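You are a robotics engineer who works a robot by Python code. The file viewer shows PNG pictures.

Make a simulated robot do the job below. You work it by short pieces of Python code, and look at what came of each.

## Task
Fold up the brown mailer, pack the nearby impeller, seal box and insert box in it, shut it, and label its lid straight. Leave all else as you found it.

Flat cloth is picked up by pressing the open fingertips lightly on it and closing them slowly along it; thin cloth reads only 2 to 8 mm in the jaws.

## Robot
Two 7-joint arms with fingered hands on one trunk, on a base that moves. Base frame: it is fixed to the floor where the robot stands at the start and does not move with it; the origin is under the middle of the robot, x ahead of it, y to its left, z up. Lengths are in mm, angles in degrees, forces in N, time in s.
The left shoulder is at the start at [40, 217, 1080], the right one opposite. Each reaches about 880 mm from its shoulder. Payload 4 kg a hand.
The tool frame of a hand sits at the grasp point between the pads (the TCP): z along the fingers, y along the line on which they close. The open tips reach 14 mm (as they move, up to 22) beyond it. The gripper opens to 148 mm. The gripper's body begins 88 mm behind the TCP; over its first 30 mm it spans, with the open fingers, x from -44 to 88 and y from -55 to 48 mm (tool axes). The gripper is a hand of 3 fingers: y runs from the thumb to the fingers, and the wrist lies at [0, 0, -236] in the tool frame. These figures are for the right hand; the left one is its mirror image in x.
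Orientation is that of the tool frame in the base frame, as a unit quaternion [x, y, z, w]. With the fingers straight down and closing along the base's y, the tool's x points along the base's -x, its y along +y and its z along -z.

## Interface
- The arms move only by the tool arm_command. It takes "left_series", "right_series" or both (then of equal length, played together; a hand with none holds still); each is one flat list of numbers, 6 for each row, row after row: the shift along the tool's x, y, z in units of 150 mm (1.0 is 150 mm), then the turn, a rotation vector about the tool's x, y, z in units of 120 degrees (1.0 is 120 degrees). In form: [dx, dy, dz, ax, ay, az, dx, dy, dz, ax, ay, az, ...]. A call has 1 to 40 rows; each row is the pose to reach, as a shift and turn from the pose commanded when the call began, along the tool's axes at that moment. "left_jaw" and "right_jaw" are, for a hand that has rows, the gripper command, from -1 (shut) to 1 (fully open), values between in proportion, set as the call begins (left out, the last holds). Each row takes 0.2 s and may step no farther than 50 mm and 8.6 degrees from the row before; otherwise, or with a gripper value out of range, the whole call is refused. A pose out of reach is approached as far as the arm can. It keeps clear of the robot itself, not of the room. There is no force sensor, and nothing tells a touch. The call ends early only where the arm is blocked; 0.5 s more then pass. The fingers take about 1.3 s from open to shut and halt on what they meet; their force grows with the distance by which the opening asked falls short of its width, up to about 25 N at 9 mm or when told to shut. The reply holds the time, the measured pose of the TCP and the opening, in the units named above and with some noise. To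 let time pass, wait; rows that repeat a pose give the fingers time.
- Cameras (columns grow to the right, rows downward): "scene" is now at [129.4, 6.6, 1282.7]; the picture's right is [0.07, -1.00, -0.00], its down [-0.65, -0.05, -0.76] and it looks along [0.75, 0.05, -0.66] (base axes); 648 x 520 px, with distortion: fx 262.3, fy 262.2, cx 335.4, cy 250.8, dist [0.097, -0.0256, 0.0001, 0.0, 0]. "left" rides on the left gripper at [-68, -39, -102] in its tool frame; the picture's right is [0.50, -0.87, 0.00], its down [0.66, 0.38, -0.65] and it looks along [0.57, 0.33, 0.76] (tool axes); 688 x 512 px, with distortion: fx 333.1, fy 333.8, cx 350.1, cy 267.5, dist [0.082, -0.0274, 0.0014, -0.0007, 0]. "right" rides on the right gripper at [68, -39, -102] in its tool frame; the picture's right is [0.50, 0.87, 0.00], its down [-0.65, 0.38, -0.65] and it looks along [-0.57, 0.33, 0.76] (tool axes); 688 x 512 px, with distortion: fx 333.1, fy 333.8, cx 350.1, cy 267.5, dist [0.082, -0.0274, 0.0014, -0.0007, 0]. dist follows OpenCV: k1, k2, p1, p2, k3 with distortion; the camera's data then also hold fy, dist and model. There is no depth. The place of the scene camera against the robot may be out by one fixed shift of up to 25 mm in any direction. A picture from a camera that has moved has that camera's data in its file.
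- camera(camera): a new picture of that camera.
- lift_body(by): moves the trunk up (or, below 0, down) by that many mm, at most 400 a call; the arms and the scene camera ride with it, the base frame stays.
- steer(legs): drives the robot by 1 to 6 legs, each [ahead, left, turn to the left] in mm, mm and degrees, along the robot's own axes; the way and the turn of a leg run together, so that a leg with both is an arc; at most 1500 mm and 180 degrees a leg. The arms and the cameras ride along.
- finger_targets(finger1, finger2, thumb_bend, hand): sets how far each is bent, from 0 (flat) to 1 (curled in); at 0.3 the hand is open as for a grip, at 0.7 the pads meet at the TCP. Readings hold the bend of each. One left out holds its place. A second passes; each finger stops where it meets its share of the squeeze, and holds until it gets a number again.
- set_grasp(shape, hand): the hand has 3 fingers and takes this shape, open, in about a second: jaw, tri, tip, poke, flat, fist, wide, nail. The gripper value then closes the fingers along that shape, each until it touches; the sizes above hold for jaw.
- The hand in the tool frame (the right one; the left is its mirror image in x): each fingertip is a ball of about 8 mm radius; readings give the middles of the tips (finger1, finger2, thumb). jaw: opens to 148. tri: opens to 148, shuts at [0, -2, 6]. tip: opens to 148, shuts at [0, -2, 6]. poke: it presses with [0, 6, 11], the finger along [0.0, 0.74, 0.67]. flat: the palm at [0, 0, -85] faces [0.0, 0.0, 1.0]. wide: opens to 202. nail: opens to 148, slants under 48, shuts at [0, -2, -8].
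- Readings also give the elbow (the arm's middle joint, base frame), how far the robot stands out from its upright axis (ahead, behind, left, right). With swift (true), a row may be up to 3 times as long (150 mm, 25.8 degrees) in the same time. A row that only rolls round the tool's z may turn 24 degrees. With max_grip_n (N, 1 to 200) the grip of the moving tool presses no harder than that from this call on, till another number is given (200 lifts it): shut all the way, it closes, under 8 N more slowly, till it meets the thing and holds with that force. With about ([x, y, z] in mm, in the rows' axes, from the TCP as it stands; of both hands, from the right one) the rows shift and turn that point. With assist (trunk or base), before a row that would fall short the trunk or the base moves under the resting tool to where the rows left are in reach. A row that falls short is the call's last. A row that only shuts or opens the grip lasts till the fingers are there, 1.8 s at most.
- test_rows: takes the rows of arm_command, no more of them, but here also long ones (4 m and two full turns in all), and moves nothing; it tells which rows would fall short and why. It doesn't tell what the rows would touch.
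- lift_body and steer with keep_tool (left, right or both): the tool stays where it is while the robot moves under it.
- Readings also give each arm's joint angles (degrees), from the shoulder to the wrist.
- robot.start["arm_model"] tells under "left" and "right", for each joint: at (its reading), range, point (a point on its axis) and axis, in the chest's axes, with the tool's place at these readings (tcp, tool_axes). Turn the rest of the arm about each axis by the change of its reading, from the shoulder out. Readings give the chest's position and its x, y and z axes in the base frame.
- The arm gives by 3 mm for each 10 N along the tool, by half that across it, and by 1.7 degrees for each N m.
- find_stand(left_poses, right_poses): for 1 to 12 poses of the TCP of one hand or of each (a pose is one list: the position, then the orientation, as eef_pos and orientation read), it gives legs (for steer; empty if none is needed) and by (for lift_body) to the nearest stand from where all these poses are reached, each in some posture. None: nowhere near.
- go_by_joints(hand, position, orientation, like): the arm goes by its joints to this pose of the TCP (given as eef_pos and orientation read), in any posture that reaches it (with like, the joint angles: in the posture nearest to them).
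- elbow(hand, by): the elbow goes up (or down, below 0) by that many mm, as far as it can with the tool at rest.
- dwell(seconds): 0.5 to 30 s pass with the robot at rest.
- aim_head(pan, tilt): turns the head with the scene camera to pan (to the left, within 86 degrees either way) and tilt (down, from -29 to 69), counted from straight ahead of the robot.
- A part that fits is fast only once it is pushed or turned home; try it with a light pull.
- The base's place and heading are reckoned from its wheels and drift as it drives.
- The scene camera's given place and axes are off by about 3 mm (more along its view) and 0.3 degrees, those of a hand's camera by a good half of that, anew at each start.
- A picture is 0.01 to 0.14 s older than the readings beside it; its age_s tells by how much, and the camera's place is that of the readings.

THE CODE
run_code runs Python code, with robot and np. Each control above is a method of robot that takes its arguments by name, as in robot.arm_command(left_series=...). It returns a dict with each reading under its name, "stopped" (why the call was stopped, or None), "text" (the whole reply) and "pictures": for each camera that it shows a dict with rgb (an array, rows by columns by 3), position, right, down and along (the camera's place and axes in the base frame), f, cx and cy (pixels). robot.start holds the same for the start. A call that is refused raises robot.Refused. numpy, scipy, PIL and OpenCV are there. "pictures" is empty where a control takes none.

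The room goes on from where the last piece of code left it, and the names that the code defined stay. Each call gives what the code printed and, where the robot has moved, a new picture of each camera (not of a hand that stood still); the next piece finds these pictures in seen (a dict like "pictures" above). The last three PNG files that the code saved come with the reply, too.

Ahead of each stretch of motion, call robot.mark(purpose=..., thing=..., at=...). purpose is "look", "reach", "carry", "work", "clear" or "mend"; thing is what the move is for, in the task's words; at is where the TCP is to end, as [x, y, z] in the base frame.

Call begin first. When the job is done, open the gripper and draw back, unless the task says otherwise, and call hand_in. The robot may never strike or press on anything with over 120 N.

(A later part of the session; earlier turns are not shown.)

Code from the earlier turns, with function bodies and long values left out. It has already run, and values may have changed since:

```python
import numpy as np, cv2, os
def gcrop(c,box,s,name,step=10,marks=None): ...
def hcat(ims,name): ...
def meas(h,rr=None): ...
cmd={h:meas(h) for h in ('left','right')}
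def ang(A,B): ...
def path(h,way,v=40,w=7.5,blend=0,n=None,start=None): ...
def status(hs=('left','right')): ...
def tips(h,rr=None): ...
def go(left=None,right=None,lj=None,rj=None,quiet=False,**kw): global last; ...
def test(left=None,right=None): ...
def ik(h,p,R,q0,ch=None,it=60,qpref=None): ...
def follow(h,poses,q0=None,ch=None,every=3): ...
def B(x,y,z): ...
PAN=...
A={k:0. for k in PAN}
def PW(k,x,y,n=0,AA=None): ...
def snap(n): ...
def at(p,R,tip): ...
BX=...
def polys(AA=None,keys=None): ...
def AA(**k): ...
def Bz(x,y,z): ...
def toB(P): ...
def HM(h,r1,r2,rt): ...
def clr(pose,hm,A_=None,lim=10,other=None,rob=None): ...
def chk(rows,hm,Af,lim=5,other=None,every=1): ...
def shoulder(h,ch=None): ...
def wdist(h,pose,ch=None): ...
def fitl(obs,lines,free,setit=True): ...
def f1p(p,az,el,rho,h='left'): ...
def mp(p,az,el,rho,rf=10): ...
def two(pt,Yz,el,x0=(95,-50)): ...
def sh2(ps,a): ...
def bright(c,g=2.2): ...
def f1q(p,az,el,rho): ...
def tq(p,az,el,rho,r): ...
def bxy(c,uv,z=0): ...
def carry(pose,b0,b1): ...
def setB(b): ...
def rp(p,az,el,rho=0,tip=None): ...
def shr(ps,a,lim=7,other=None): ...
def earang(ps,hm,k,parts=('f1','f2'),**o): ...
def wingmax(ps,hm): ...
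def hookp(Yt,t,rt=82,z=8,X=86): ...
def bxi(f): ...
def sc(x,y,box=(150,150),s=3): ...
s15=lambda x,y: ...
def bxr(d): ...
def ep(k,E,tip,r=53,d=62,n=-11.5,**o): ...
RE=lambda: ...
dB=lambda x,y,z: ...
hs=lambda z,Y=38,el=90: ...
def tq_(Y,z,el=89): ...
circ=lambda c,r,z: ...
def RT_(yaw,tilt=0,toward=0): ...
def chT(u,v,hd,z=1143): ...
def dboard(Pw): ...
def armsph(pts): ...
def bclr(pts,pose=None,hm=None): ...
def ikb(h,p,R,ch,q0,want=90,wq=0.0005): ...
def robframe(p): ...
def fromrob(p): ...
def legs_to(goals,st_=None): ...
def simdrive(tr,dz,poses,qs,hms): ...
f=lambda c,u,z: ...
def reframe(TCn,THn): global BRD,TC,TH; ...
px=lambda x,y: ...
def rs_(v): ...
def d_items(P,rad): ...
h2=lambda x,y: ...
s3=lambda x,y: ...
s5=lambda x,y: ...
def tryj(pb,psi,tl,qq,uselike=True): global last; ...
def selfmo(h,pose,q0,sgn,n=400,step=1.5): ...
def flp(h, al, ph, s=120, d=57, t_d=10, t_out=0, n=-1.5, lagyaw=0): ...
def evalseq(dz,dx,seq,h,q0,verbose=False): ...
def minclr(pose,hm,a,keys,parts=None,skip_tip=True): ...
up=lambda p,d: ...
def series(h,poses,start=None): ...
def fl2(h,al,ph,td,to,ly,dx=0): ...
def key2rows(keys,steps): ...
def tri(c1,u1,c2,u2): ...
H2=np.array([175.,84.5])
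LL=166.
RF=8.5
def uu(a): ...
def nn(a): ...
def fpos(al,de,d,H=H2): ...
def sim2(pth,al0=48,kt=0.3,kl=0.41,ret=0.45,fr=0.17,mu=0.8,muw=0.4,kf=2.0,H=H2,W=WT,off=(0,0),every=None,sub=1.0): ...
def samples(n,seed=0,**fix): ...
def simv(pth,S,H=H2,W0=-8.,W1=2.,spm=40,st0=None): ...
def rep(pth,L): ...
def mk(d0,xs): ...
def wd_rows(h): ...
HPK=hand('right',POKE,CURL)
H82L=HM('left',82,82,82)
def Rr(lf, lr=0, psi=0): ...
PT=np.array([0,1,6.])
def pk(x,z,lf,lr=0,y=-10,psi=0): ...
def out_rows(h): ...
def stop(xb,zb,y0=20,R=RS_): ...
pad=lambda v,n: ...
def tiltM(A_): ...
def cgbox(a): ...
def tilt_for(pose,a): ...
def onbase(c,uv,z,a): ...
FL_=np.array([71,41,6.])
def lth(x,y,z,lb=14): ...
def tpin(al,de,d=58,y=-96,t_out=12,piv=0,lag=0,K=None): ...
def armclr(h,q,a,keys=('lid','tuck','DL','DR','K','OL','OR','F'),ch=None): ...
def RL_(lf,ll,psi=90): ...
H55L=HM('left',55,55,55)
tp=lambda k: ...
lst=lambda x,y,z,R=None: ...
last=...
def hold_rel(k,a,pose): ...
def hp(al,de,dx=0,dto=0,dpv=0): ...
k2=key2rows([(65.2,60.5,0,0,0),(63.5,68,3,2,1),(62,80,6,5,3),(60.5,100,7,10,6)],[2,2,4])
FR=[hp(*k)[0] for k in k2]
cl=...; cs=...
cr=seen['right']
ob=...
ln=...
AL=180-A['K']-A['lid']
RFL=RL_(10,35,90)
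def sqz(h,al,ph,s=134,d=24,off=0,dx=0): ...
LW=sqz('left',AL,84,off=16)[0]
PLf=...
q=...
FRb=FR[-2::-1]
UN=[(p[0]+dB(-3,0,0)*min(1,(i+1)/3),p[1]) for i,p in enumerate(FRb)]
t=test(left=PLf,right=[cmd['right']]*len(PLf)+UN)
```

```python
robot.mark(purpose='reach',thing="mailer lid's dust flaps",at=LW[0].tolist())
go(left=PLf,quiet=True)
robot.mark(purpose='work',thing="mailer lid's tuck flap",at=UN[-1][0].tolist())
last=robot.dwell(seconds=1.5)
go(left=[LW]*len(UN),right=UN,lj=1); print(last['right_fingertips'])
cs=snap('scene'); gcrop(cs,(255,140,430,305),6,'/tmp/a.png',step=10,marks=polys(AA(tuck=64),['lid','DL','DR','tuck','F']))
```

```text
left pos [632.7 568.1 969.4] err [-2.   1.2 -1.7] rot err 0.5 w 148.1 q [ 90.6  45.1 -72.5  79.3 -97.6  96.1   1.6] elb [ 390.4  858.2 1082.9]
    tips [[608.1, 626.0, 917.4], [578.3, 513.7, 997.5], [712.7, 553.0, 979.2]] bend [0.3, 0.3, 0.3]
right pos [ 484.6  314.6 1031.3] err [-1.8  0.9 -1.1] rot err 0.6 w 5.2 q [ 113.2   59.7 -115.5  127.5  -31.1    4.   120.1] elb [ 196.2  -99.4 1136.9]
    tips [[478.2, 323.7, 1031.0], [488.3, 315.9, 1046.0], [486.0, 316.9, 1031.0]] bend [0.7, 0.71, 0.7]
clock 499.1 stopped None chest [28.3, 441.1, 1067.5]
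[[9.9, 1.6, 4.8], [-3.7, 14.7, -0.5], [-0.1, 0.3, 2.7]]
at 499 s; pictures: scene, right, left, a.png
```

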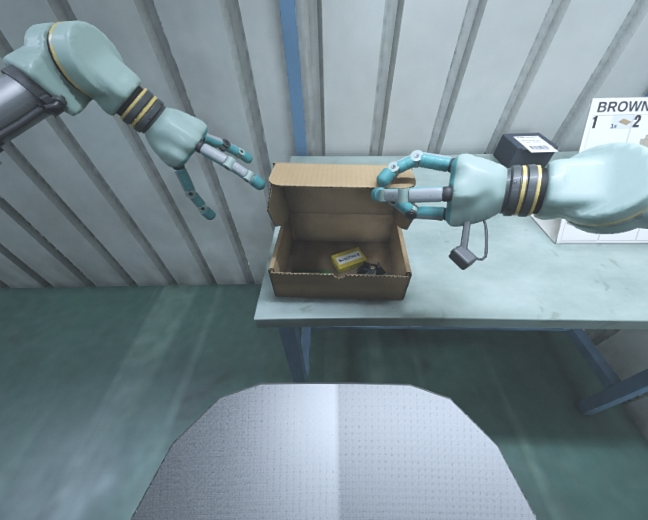

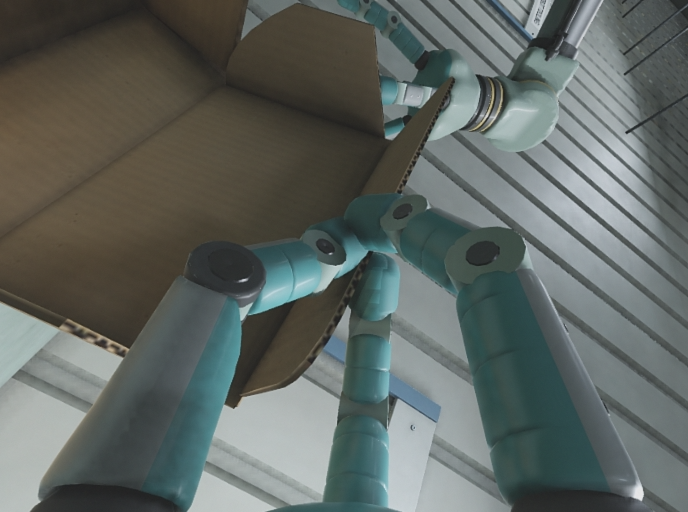

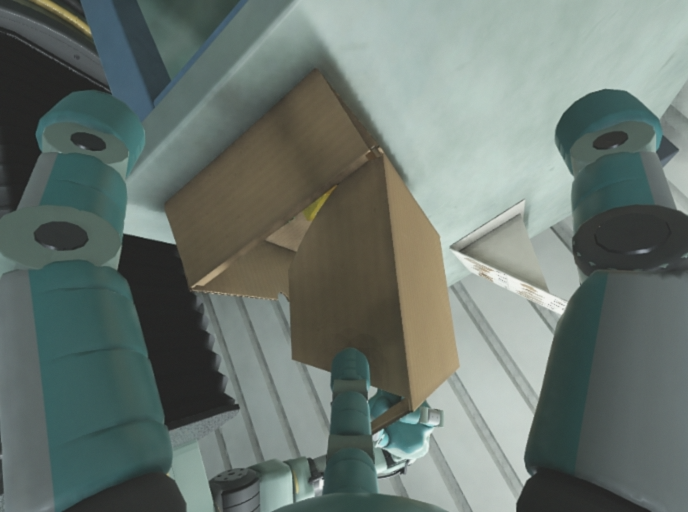

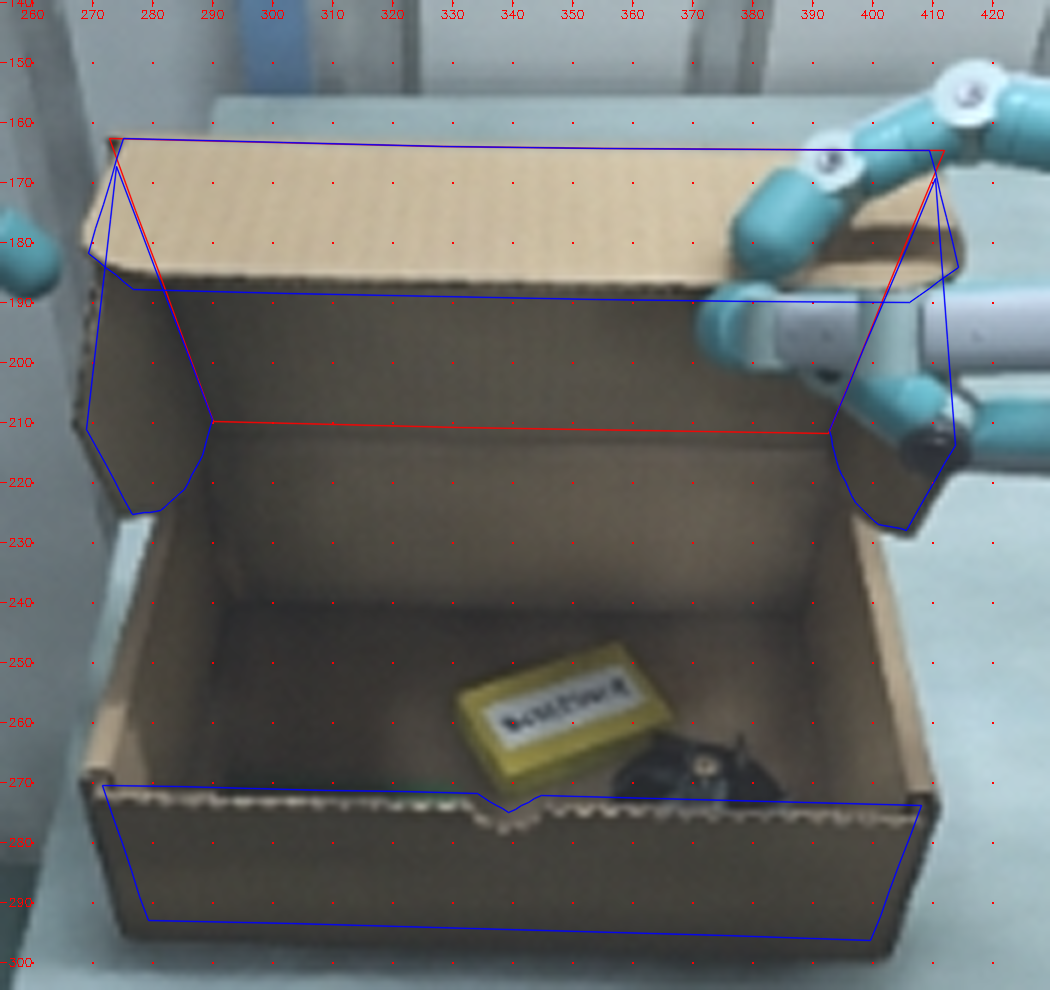

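```python
cl=seen['left']; cr=seen['right']
A['tuck']=63
ob=[(cl,(317,68),'base',173,130.5,-3),(cl,(292,358),'DL',388,193.26,-1.5),(cl,(411,411),'lid',422,118.3,-3),(cl,(458,367),'lid',422,-118.3,-3),(cl,(193,291),'F',-83,124.7,-1.5),(cl,(380,149),'K',256,124.7,-3),(cr,(375,26),'DL',388,193.26,-1.5),(cr,(301,3),'DL',330,193.26,-1.5),(cr,(64,325),'DR',388,-193.26,-1.5),(cr,(232,405),'lid',422,-118.3,-1.5)]
ln=[(cr,(447,95),'tuck',(502,96,-1.5),(502,-96,-1.5)),(cr,(340,308),'tuck',(502,96,-1.5),(502,-96,-1.5))]
fitl(ob,ln,['x','y','a','lid','tuck','DL','DR']); AL=180-A['K']-A['lid']; print(AL)
p0=cmd['right']; RWo=sqz('right',AL,84,off=52)[0]
PRo=path('right',[(p0[0]+dB(-16,-25,8),p0[1]),(p0[0]+dB(-24,-95,8),p0[1]),(RWo[0]+dB(-15,0,12),RWo[1])],v=26,blend=30)
print(len(PRo)); chk([p0]+PRo,HM('right',55,55,55),AA(tuck=56),lim=10); print(clr(PRo[-1],HPK,A,lim=20))
t=test(right=PRo); follow('right',PRo,every=2)
```

```text
o [458.5 378.9   0. ] T [  43.2 -158.7] a -7.8 {'lid': 27, 'tuck': 67, 'DL': 87, 'DR': 85} res [2.9 0.6 1.8 2.3 1.  1.  1.7 1.4 0.7 5.2] [ 0.2 -0.2]
65.36638926540347
8
  0 f212-tuck 8

every row is in reach
right fingertips at the last pose, as now bent (base frame): [[503.0, 188.0, 1011.0], [516.0, 189.0, 1025.0], [513.0, 184.0, 1011.0]]
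0 [ 473.   295.9 1037.7] q [ 113.   63. -114.  127.  -32.    9.  118.] e 0 0 elb [ 177. -110. 1132.] wr [ 361.   96. 1092.]
2 [ 457.4  252.8 1040.4] q [ 112.   72. -111.  126.  -34.   19.  113.] e 0 0 elb [ 133. -128. 1112.] wr [ 345.   53. 1095.]
4 [ 466.7  212.  1033.5] q [ 111.   72. -108.  116.  -36.   39.  102.] e 0 0 elb [ 130. -129. 1110.] wr [ 373.    9. 1108.]
6 [ 498.7  191.4 1020.6] q [ 112.   63. -109.   98.  -42.   62.   90.] e 0 0 elb [ 181. -109. 1131.] wr [ 442.   -9. 1131.]
7 [ 514.7  181.1 1014.2] q [ 112.   58. -110.   89.  -46.   72.   83.] e 0 0 elb [ 209.  -93. 1141.] wr [ 477.  -13. 1142.]
at 499 s; pictures: scene
```

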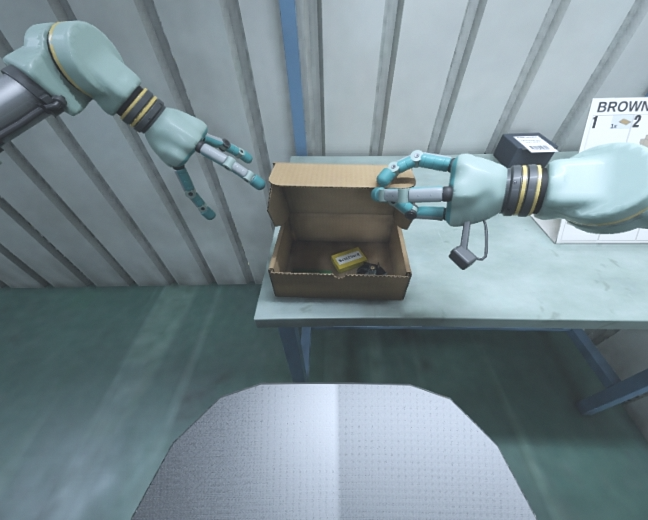

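```python
robot.mark(purpose='clear',thing="mailer lid's tuck flap",at=PRo[-1][0].tolist())
go(right=[p0]+PRo,rj=0.2,quiet=True)
RW_=sqz('right',AL,84,off=12)[0]
robot.mark(purpose='reach',thing="mailer lid's dust flaps",at=RW_[0].tolist())
last=robot.set_grasp(shape='poke',hand='right')
go(right=path('right',[RW_],v=16))
cs=snap('scene'); cl=snap('left'); cr=snap('right')
a=gcrop(cl,(150,50,480,450),2.2,None,step=20,marks=polys(AA(tuck=56),['DL','lid','tuck','OL'])); b=gcrop(cr,(40,0,560,400),2.2,None,step=20,marks=polys(AA(tuck=56),['DR','lid','tuck','OR'])); hcat([a,b],'/tmp/a.png')
```

```text
right pos [ 531.3  219.4 1000.4] err [-3.7  0.7 -1.8] rot err 0.4 w 0.0 q [ 109.1   54.1 -107.3   91.2  -45.8   66.1   88.5] elb [ 230.8  -79.3 1138.4]
    tips [[509.4, 199.5, 1024.1], [541.5, 195.8, 1027.9], [532.3, 224.3, 996.7]] bend [0.78, 0.78, 0.9]
clock 506.1 stopped None chest [27.3, 440.6, 1064.8]
at 506 s; pictures: scene, right, a.png
```

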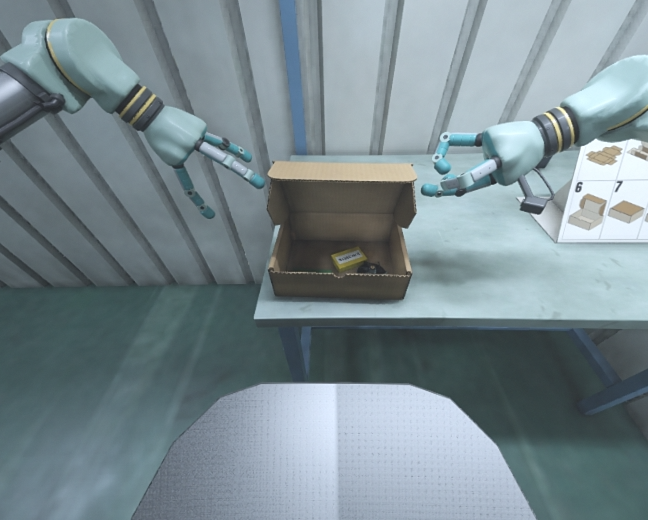

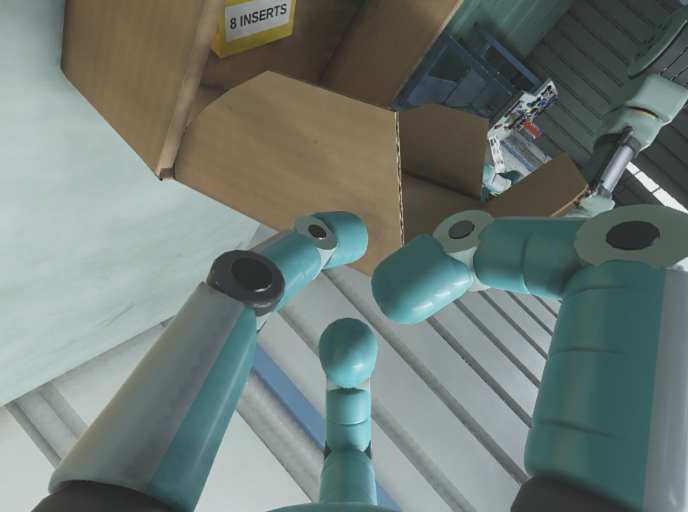

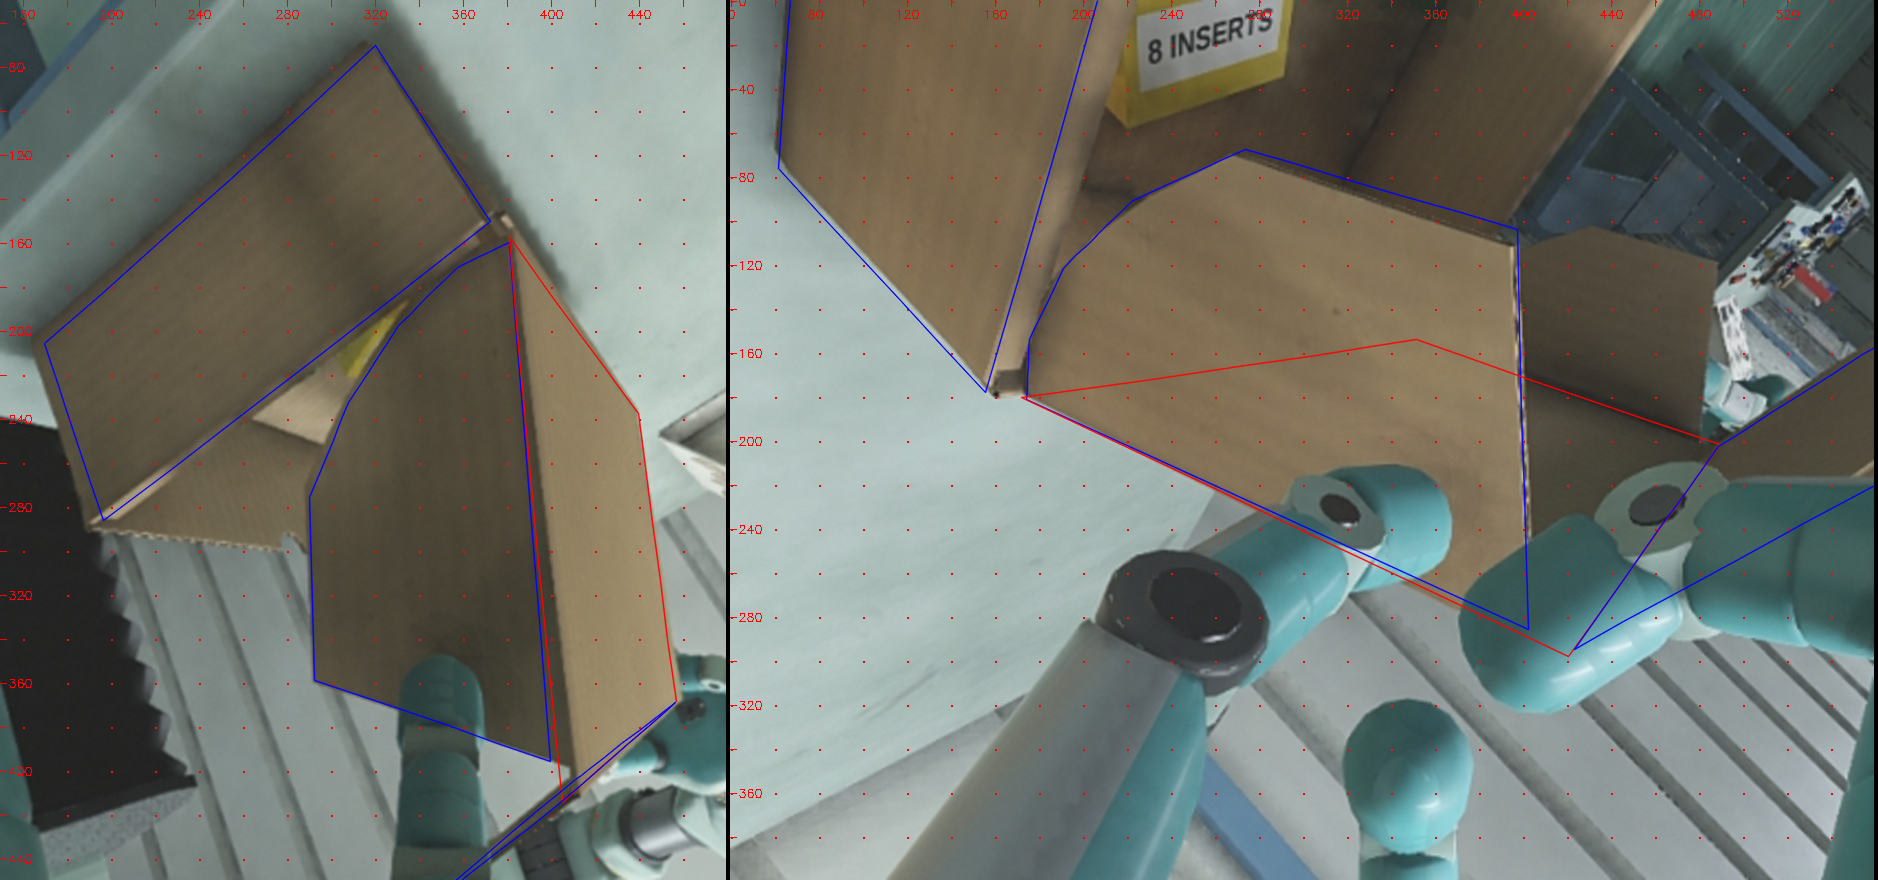

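```python
import inspect
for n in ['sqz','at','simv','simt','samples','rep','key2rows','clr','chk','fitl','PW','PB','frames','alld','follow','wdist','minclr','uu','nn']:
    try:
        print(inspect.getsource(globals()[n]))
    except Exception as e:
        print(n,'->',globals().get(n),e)
print('AL',AL,'H2',H2,'LL',LL,'RF',RF)
for k in PAN: print(k,PAN[k])
cs={n:snap(n) for n in ['scene','left','right']}
ims=[gcrop(cs[n],(0,0,cs[n]['rgb'].shape[1],cs[n]['rgb'].shape[0]),1.5,n+'.png',step=0,marks=polys(A,['lid','tuck','DL','DR','F','RL','RR','K'])) for n in cs]
status()
```

```text
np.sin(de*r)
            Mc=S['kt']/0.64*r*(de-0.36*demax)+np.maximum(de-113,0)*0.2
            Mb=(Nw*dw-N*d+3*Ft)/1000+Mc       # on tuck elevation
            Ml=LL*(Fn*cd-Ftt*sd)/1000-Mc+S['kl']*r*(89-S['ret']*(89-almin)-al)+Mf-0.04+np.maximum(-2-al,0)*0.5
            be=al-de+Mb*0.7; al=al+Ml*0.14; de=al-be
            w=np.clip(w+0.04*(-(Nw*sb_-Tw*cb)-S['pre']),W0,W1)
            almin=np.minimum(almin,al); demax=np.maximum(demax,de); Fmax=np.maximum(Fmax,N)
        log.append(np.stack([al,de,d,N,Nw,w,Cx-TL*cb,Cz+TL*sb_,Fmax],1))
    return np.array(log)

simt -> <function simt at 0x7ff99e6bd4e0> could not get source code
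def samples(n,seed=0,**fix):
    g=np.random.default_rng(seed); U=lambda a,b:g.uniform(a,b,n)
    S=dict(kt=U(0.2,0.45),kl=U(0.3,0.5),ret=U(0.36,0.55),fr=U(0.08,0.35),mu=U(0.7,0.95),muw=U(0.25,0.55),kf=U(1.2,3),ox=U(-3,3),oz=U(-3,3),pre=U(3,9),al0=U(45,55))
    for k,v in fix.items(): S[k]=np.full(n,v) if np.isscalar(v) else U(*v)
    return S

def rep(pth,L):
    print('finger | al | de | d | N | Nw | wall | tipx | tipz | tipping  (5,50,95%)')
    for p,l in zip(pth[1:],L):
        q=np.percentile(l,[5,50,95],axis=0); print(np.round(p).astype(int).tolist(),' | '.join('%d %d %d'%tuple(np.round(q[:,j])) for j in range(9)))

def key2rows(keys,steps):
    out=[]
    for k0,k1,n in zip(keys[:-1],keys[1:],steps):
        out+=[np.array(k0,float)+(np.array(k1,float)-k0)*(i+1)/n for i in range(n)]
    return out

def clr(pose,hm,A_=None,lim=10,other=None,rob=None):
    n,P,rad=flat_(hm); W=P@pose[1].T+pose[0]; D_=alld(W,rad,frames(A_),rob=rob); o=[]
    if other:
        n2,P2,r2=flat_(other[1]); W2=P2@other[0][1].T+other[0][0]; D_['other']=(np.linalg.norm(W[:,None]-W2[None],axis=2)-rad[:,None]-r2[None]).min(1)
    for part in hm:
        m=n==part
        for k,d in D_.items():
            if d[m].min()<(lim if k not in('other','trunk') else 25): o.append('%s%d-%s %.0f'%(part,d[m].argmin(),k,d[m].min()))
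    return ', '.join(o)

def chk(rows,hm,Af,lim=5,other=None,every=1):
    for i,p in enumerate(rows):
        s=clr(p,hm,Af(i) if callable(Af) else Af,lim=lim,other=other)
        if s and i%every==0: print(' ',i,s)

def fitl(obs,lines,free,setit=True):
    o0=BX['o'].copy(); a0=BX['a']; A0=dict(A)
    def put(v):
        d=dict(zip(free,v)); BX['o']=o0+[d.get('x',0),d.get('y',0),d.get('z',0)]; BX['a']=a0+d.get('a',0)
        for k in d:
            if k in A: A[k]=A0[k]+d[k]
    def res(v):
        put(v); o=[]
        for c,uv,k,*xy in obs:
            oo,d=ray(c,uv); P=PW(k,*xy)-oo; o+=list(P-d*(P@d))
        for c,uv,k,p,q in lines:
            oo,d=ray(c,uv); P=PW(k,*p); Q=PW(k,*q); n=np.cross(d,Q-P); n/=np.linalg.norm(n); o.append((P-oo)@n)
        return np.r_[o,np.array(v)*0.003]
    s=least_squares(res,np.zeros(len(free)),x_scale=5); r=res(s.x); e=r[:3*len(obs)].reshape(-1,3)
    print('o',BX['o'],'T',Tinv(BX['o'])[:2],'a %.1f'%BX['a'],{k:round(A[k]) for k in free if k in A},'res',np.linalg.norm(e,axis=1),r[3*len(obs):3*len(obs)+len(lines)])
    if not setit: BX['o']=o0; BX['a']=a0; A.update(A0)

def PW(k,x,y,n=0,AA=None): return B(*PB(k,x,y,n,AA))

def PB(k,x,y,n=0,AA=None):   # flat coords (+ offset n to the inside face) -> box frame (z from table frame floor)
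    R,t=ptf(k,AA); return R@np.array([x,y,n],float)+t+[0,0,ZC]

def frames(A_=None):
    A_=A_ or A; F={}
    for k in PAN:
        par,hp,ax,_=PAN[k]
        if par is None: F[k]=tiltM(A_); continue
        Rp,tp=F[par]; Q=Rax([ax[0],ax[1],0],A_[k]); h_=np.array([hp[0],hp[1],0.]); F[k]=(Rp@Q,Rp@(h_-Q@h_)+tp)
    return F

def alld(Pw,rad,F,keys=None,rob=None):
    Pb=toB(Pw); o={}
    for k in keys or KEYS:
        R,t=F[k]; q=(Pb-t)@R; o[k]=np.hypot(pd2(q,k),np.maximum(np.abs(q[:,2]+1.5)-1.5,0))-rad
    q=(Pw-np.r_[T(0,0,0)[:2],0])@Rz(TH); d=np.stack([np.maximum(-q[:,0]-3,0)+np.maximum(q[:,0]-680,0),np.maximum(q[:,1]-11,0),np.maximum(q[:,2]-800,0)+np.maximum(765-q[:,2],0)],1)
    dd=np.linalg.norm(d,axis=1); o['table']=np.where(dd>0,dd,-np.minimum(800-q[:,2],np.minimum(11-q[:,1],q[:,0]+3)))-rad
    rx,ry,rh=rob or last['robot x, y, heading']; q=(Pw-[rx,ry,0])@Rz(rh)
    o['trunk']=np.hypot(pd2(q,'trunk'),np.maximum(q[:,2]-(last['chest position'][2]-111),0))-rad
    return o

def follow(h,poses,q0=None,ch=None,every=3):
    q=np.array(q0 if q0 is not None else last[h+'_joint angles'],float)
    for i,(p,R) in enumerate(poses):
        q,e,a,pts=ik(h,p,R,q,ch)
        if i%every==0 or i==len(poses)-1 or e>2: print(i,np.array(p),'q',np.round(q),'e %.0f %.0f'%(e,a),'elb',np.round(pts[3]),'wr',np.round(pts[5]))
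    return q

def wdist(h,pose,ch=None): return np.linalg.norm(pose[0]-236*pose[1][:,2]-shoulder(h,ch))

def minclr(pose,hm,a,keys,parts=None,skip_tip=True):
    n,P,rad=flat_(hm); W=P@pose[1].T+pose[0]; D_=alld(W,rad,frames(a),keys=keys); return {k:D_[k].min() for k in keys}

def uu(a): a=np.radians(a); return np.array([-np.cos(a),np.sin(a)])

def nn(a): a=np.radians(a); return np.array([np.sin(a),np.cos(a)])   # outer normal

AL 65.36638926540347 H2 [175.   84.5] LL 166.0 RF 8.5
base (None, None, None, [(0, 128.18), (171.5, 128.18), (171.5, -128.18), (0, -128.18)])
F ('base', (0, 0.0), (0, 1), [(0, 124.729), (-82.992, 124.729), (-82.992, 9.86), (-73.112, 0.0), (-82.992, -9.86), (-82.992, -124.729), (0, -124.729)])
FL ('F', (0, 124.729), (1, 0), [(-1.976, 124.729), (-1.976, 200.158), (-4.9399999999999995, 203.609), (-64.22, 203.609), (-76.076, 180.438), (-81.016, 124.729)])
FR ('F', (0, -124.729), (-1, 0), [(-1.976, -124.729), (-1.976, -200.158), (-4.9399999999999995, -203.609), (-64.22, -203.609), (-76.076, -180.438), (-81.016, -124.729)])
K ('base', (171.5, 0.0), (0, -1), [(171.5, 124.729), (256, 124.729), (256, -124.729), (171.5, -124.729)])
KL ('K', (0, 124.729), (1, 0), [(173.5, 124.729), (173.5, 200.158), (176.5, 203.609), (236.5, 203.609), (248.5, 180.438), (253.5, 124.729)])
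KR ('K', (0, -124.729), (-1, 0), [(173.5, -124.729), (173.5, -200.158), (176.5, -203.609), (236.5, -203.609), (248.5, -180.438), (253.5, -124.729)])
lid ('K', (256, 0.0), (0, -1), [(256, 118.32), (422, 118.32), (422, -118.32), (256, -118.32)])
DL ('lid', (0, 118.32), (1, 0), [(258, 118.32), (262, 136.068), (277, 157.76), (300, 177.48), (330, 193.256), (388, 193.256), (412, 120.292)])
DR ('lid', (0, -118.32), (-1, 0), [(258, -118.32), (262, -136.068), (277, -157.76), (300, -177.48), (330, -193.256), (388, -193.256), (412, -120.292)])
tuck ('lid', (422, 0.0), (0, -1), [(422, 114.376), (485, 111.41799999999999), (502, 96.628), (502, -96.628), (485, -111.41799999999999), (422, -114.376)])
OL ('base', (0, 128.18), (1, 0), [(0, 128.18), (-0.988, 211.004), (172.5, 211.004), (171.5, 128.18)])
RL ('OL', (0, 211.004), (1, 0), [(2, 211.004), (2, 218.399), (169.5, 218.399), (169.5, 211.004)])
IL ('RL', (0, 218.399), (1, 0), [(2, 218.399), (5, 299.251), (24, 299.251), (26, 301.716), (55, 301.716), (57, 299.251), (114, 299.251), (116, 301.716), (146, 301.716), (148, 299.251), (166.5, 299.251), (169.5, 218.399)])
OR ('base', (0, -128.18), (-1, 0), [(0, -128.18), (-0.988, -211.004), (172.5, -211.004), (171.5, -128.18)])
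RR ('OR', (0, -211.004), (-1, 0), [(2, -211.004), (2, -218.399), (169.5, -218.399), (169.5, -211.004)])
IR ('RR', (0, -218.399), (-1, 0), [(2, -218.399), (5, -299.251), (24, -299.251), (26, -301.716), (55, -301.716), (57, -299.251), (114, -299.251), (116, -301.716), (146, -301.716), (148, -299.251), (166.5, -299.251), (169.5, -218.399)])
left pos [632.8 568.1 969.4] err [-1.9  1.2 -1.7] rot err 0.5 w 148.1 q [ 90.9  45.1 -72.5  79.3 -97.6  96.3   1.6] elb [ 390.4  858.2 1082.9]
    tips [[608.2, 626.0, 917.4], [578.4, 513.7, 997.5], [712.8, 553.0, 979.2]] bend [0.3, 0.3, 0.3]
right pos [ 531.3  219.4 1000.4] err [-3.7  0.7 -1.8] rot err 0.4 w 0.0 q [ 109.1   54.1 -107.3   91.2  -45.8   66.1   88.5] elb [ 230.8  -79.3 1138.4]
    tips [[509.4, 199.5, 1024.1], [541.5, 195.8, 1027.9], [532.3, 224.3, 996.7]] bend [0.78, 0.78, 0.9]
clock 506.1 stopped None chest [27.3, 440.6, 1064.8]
at 506 s; pictures: scene.png, left.png, right.png
```

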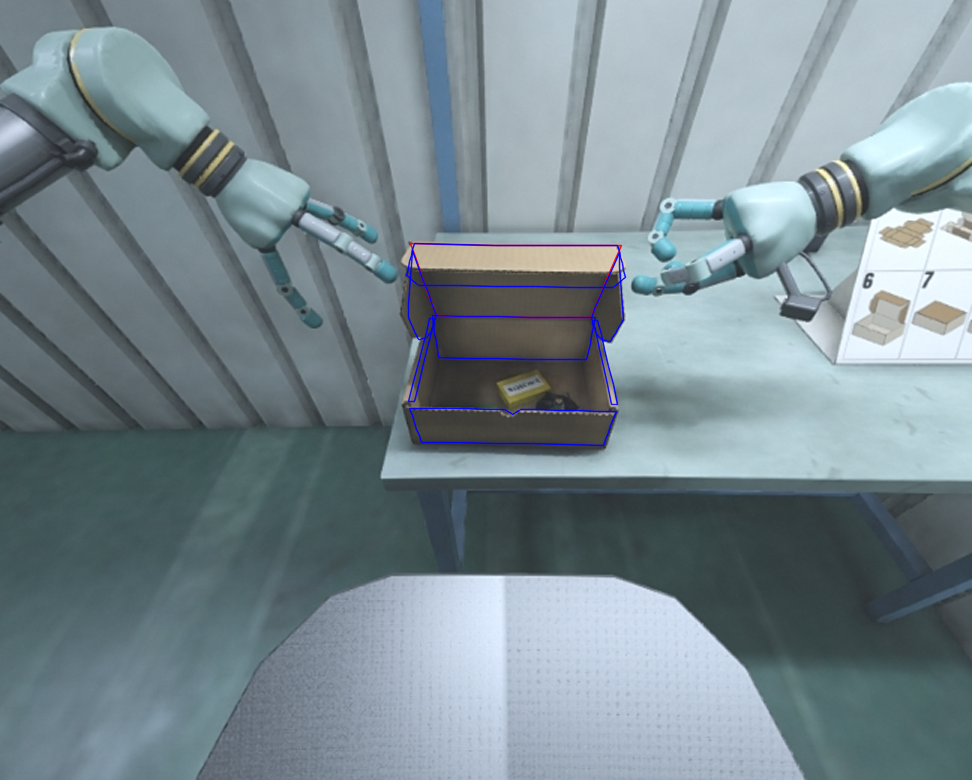

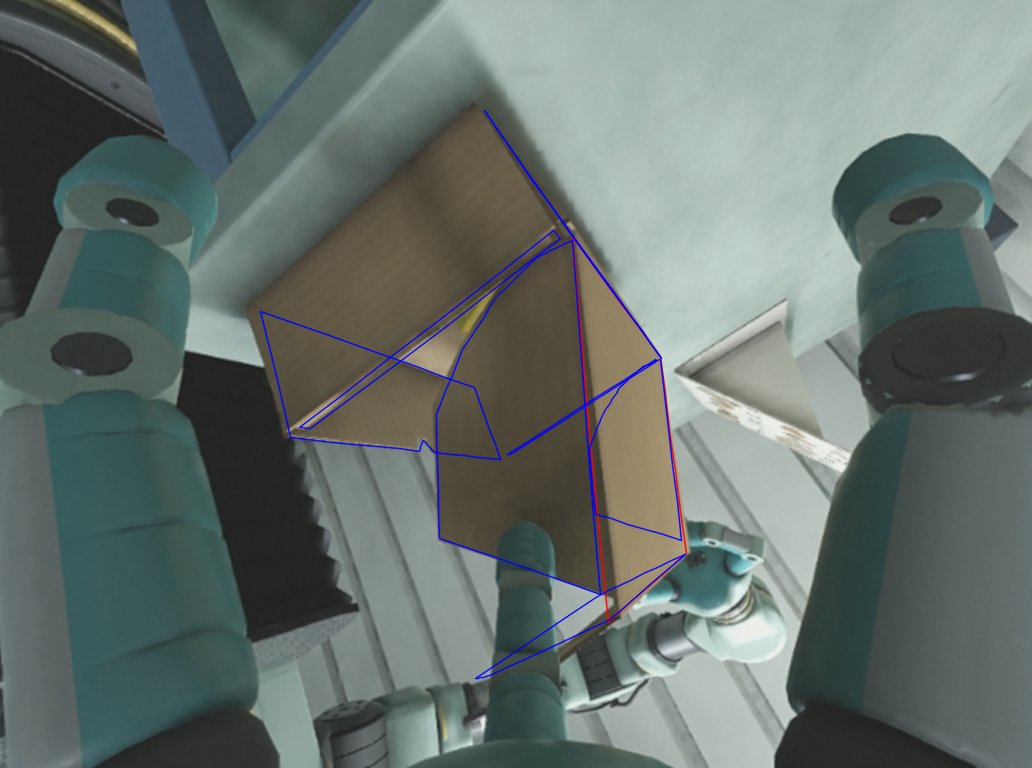

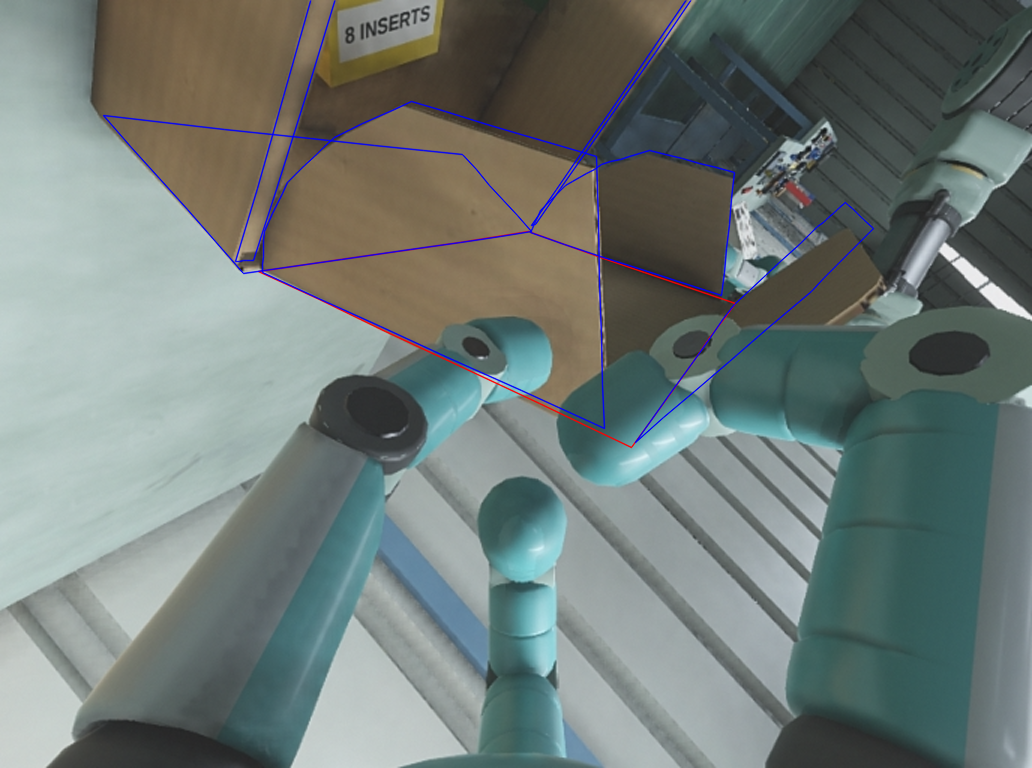

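```python
AL=66.0
eL=meas('left')[0]-cmd['left'][0]; eR=meas('right')[0]-cmd['right'][0]
print(eL,eR)
tl=tips('left'); tr=tips('right')
print('left tips box',np.round([toB(t) for t in tl],1)); print('right tips box',np.round([toB(t) for t in tr],1))
for ph in (85,90,95,97,100,105):
    pl,a=sqz('left',AL,ph); pr,_=sqz('right',AL,ph)
    print(ph,np.round(toB(pl[0]+pl[1]@FL_),1),np.round(toB(pr[0]+pr[1]@PT),1))
for al in (66,55,45,35,25,20):
    pl,a=sqz('left',al,97,off=-3); pr,_=sqz('right',al,97,off=-3)
    a['tuck']=58
    print(al,np.round(toB(pl[0]+pl[1]@FL_),1),'L:',clr(pl,H82L,a,lim=8),'| R:',clr(pr,HPK,a,lim=8),'wd',round(wdist('left',pl)),round(wdist('right',pr)), 'tucktip',np.round(toB(PW('tuck',502,0,0,a)),0))
follow('left',[sqz('left',al,97,off=-3)[0] for al in range(66,19,-5)],every=2)
follow('right',[sqz('right',al,97,off=-3)[0] for al in range(66,19,-5)],every=2)
```

```text
[-1.9  1.2 -1.7] [-3.7  0.7 -1.8]
left tips box [[114.7 265.1 114.4]
 [100.4 149.8 194.5]
 [228.3 207.1 176.2]]
right tips box [[  74.9 -170.8  221.1]
 [ 107.2 -170.2  224.9]
 [  94.2 -143.1  193.7]]
85 [ 98.9 130.4 197.5] [  98.9 -130.4  197.5]
90 [ 98.  128.3 197.1] [  98.  -128.3  197.1]
95 [ 97.3 126.2 196.8] [  97.3 -126.2  196.8]
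97 [ 97.1 125.3 196.7] [  97.1 -125.3  196.7]
100 [ 96.8 124.  196.5] [  96.8 -124.   196.5]
105 [ 96.4 121.8 196.4] [  96.4 -121.8  196.4]
66 [ 97.1 122.3 196.7] L: f212-DL -4 | R: thumb12-DR -4 wd 535 500 tucktip [ 28.   0. 247.]
55 [ 77.1 122.3 179.9] L: f212-DL -4 | R: thumb12-DR -4 wd 513 478 tucktip [ -1.  -0. 216.]
45 [ 62.  122.3 161.5] L: f212-DL -4 | R: thumb12-DR -4 wd 496 462 tucktip [-21.  -0. 184.]
35 [ 50.3 122.3 140.8] L: f212-DL -4 | R: thumb12-DR -4 wd 483 450 tucktip [-35.   0. 148.]
25 [ 42.4 122.3 118.4] L: f212-DL -4 | R: thumb12-DR -4 wd 473 443 tucktip [-43.  -0. 111.]
20 [ 40.  122.3 106.7] L: f212-DL -4 | R: thumb12-DR -4 wd 471 441 tucktip [-45.   0.  92.]
0 [626.5 541.  971.5] q [ 91.  42. -73.  80. -98.  95.   5.] e 0 0 elb [ 401.  841. 1078.] wr [ 613.  680. 1162.]
2 [608.3 543.4 956.4] q [ 88.  45. -72.  86. -99.  93.   9.] e 0 0 elb [ 392.  856. 1067.] wr [ 595.  682. 1147.]
4 [593.1 545.5 938.3] q [ 86.  47. -71.  91. -99.  90.  11.] e 0 0 elb [ 383.  868. 1055.] wr [ 580.  684. 1128.]
6 [581.2 547.2 917.8] q [ 83.  49. -71.  95. -99.  87.  14.] e 0 0 elb [ 375.  878. 1043.] wr [ 568.  686. 1108.]
8 [572.9 548.3 895.5] q [  80.   50.  -71.   97. -100.   85.   15.] e 0 0 elb [ 369.  884. 1030.] wr [ 560.  687. 1086.]
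9 [570.3 548.7 883.9] q [  79.   51.  -71.   98. -100.   83.   15.] e 0 0 elb [ 367.  886. 1024.] wr [ 557.  687. 1074.]
0 [ 537.   239.  1002.1] q [ 108.   51. -107.   90.  -45.   64.   90.] e 0 0 elb [ 245.  -71. 1137.] wr [ 499.   45. 1130.]
2 [518.9 241.5 987. ] q [ 108.   54. -108.   96.  -46.   60.   92.] e 0 0 elb [ 233.  -80. 1130.] wr [ 481.   47. 1115.]
4 [503.6 243.6 968.9] q [ 107.   56. -109.  100.  -46.   56.   93.] e 0 0 elb [ 224.  -88. 1122.] wr [ 466.   49. 1097.]
6 [491.7 245.3 948.4] q [ 105.   57. -109.  103.  -46.   53.   93.] e 0 0 elb [ 217.  -93. 1113.] wr [ 454.   51. 1076.]
8 [483.5 246.4 926.1] q [ 103.   58. -110.  105.  -47.   50.   93.] e 0 0 elb [ 214.  -96. 1103.] wr [ 446.   52. 1054.]
9 [480.9 246.8 914.5] q [ 101.   58. -110.  106.  -47.   49.   92.] e 0 0 elb [ 213.  -97. 1098.] wr [ 443.   52. 1042.]
at 506 s; pictures: none, as the robot has not moved
```

```python
def sq2(al,ph,off,s=134,d=24,eL=eL,eR=eR):
    pl,a=sqz('left',al,ph,s=s,d=d,off=off); pr,_=sqz('right',al,ph,s=s,d=d,off=off)
    return (pl[0]-eL*[1,0,1],pl[1]),(pr[0]-eR*[1,0,1],pr[1])
seq=[sq2(AL,85,5),sq2(AL,88,0),sq2(AL,93,-1.5),sq2(AL,97,-3)]
robot.mark(purpose='work',thing='mailer dust flaps',at=[float(x) for x in seq[-1][0][0]])
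go(left=[s[0] for s in seq],right=[s[1] for s in seq])
print('left tips box',np.round([toB(t) for t in tips('left')],1)); print('right tips box',np.round([toB(t) for t in tips('right')],1))
def show(a,keys=['lid','tuck','DL','DR','F','RL','RR','K'],names=['scene','left','right'],sbox=(230,130,460,320)):
    global cs
    cs={n:snap(n) for n in names}
    for n in cs:
        if n=='scene': gcrop(cs[n],sbox,4,n+'.png',step=0,marks=polys(a,keys))
        else: gcrop(cs[n],(0,0,688,512),1.5,n+'.png',step=0,marks=polys(a,keys))
a=AA(lid=180-A['K']-AL,DL=97,DR=97,tuck=58); show(a)
```

```text
left pos [626.6 541.  971.7] err [-1.8  0.  -1.5] rot err 0.5 w 148.2 q [ 90.6  43.4 -71.9  81.8 -98.1  94.7   6. ] elb [ 397.5  847.9 1074.2]
    tips [[602.3, 598.9, 919.6], [571.8, 488.3, 997.8], [706.6, 525.5, 981.4]] bend [0.3, 0.31, 0.3]
right pos [ 539.4  237.2 1002.8] err [-1.4 -1.8 -1.1] rot err 0.5 w 0.0 q [ 108.9   51.9 -106.9   91.4  -45.6   63.7   91. ] elb [ 244.2  -71.5 1134.5]
    tips [[517.5, 217.5, 1026.6], [549.6, 213.6, 1030.3], [540.4, 242.1, 999.1]] bend [0.78, 0.78, 0.9]
clock 507.4 stopped None chest [27.3, 440.5, 1064.8]
left tips box [[112.5 237.4 116.6]
 [ 97.4 123.8 194.8]
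 [225.8 179.  178.4]]
right tips box [[  80.5 -151.9  223.6]
 [ 112.8 -151.4  227.3]
 [  99.8 -124.4  196.1]]
at 508 s; pictures: scene, right, left, scene.png, left.png, right.png
```

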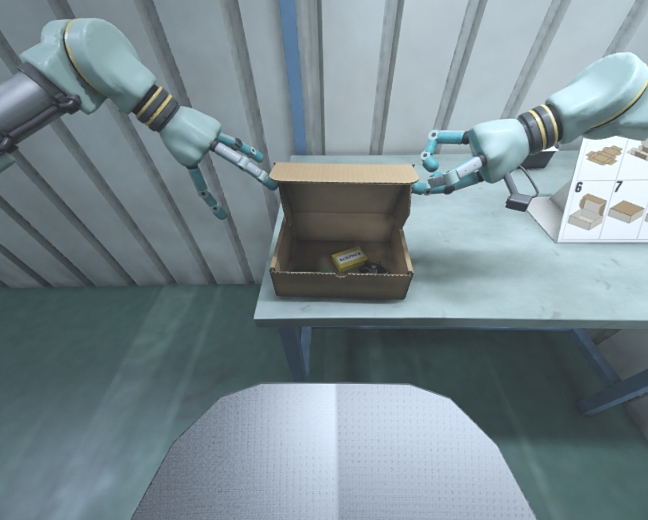

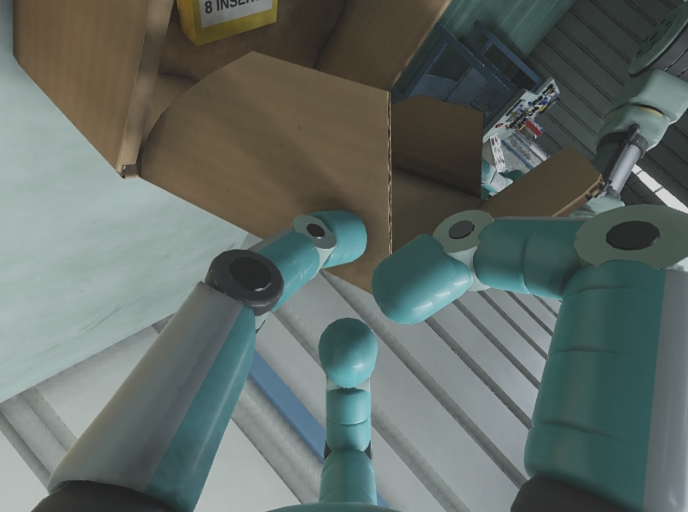

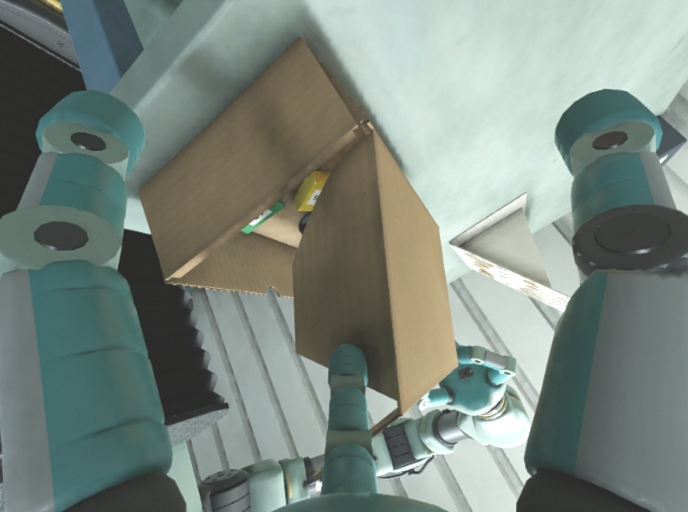

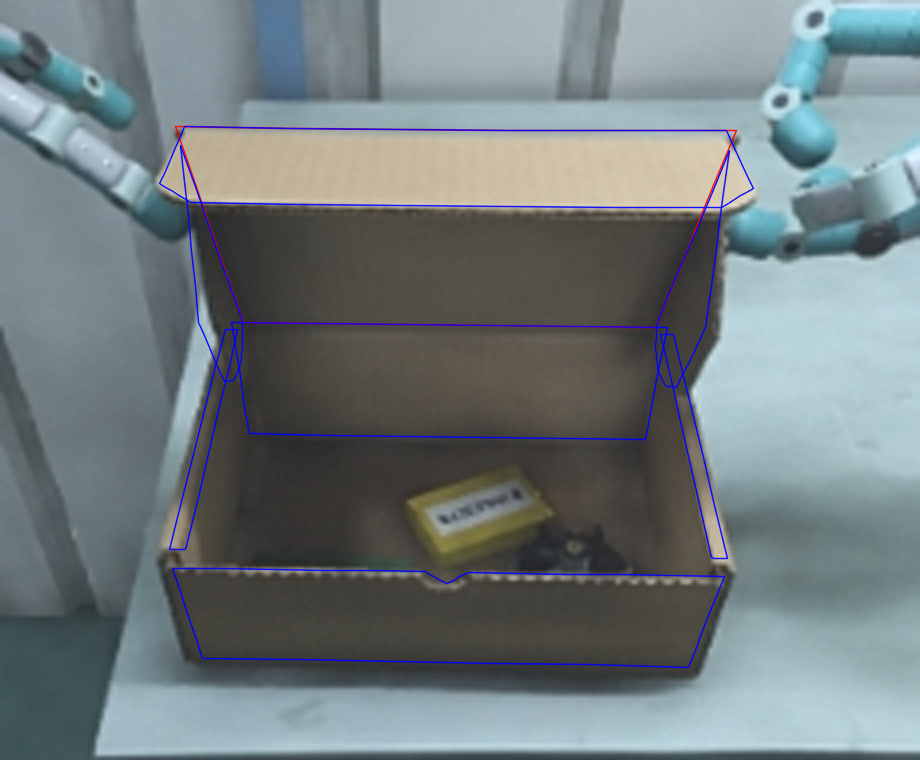

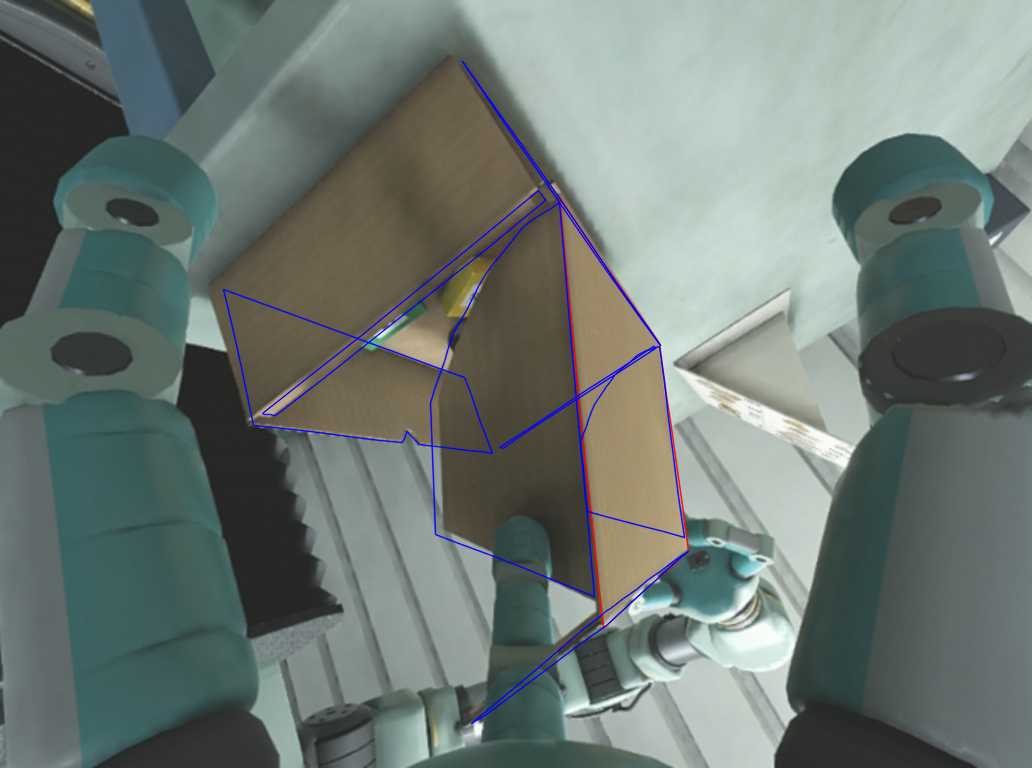

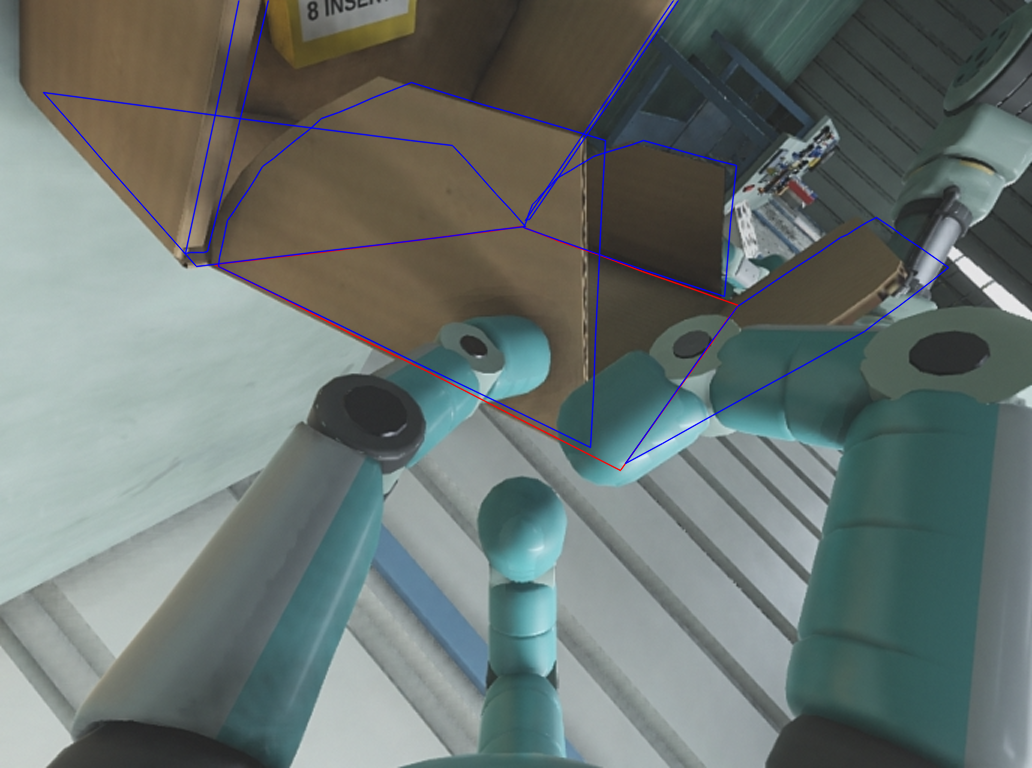

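```python
A.update(lid=180-A['K']-AL,DL=97,DR=97,tuck=58)
cR,cL=cs['right'],cs['left']
obs=[(cR,(253.5,52),'DR',330,-193.256),(cR,(391,91.3),'DR',388,-193.256),(cR,(484,110.7),'DL',388,193.256),(cL,(295.5,353.5),'DL',388,193.256)]
fitl(obs,[],['DL','DR'],setit=False)
fitl(obs,[],['DL','DR','lid'],setit=False)
fitl(obs,[],['DL','DR','lid','y'],setit=False)
gcrop(cR,(90,20,420,220),3.2,'r.png',step=20)
gcrop(cL,(200,90,460,420),3,'l.png',step=20)
```

```text
o [458.5 378.9   0. ] T [  43.2 -158.7] a -7.8 {'DL': 102, 'DR': 88} res [1.5 0.7 3.8 1.2] []
o [458.5 378.9   0. ] T [  43.2 -158.7] a -7.8 {'DL': 103, 'DR': 88, 'lid': 26} res [1.7 1.2 3.6 1.1] []
o [458.5 367.2   0. ] T [  44.4 -170.4] a -7.8 {'DL': 95, 'DR': 99, 'lid': 27} res [0.3 0.7 2.8 1. ] []
at 508 s; pictures: r.png, l.png
```

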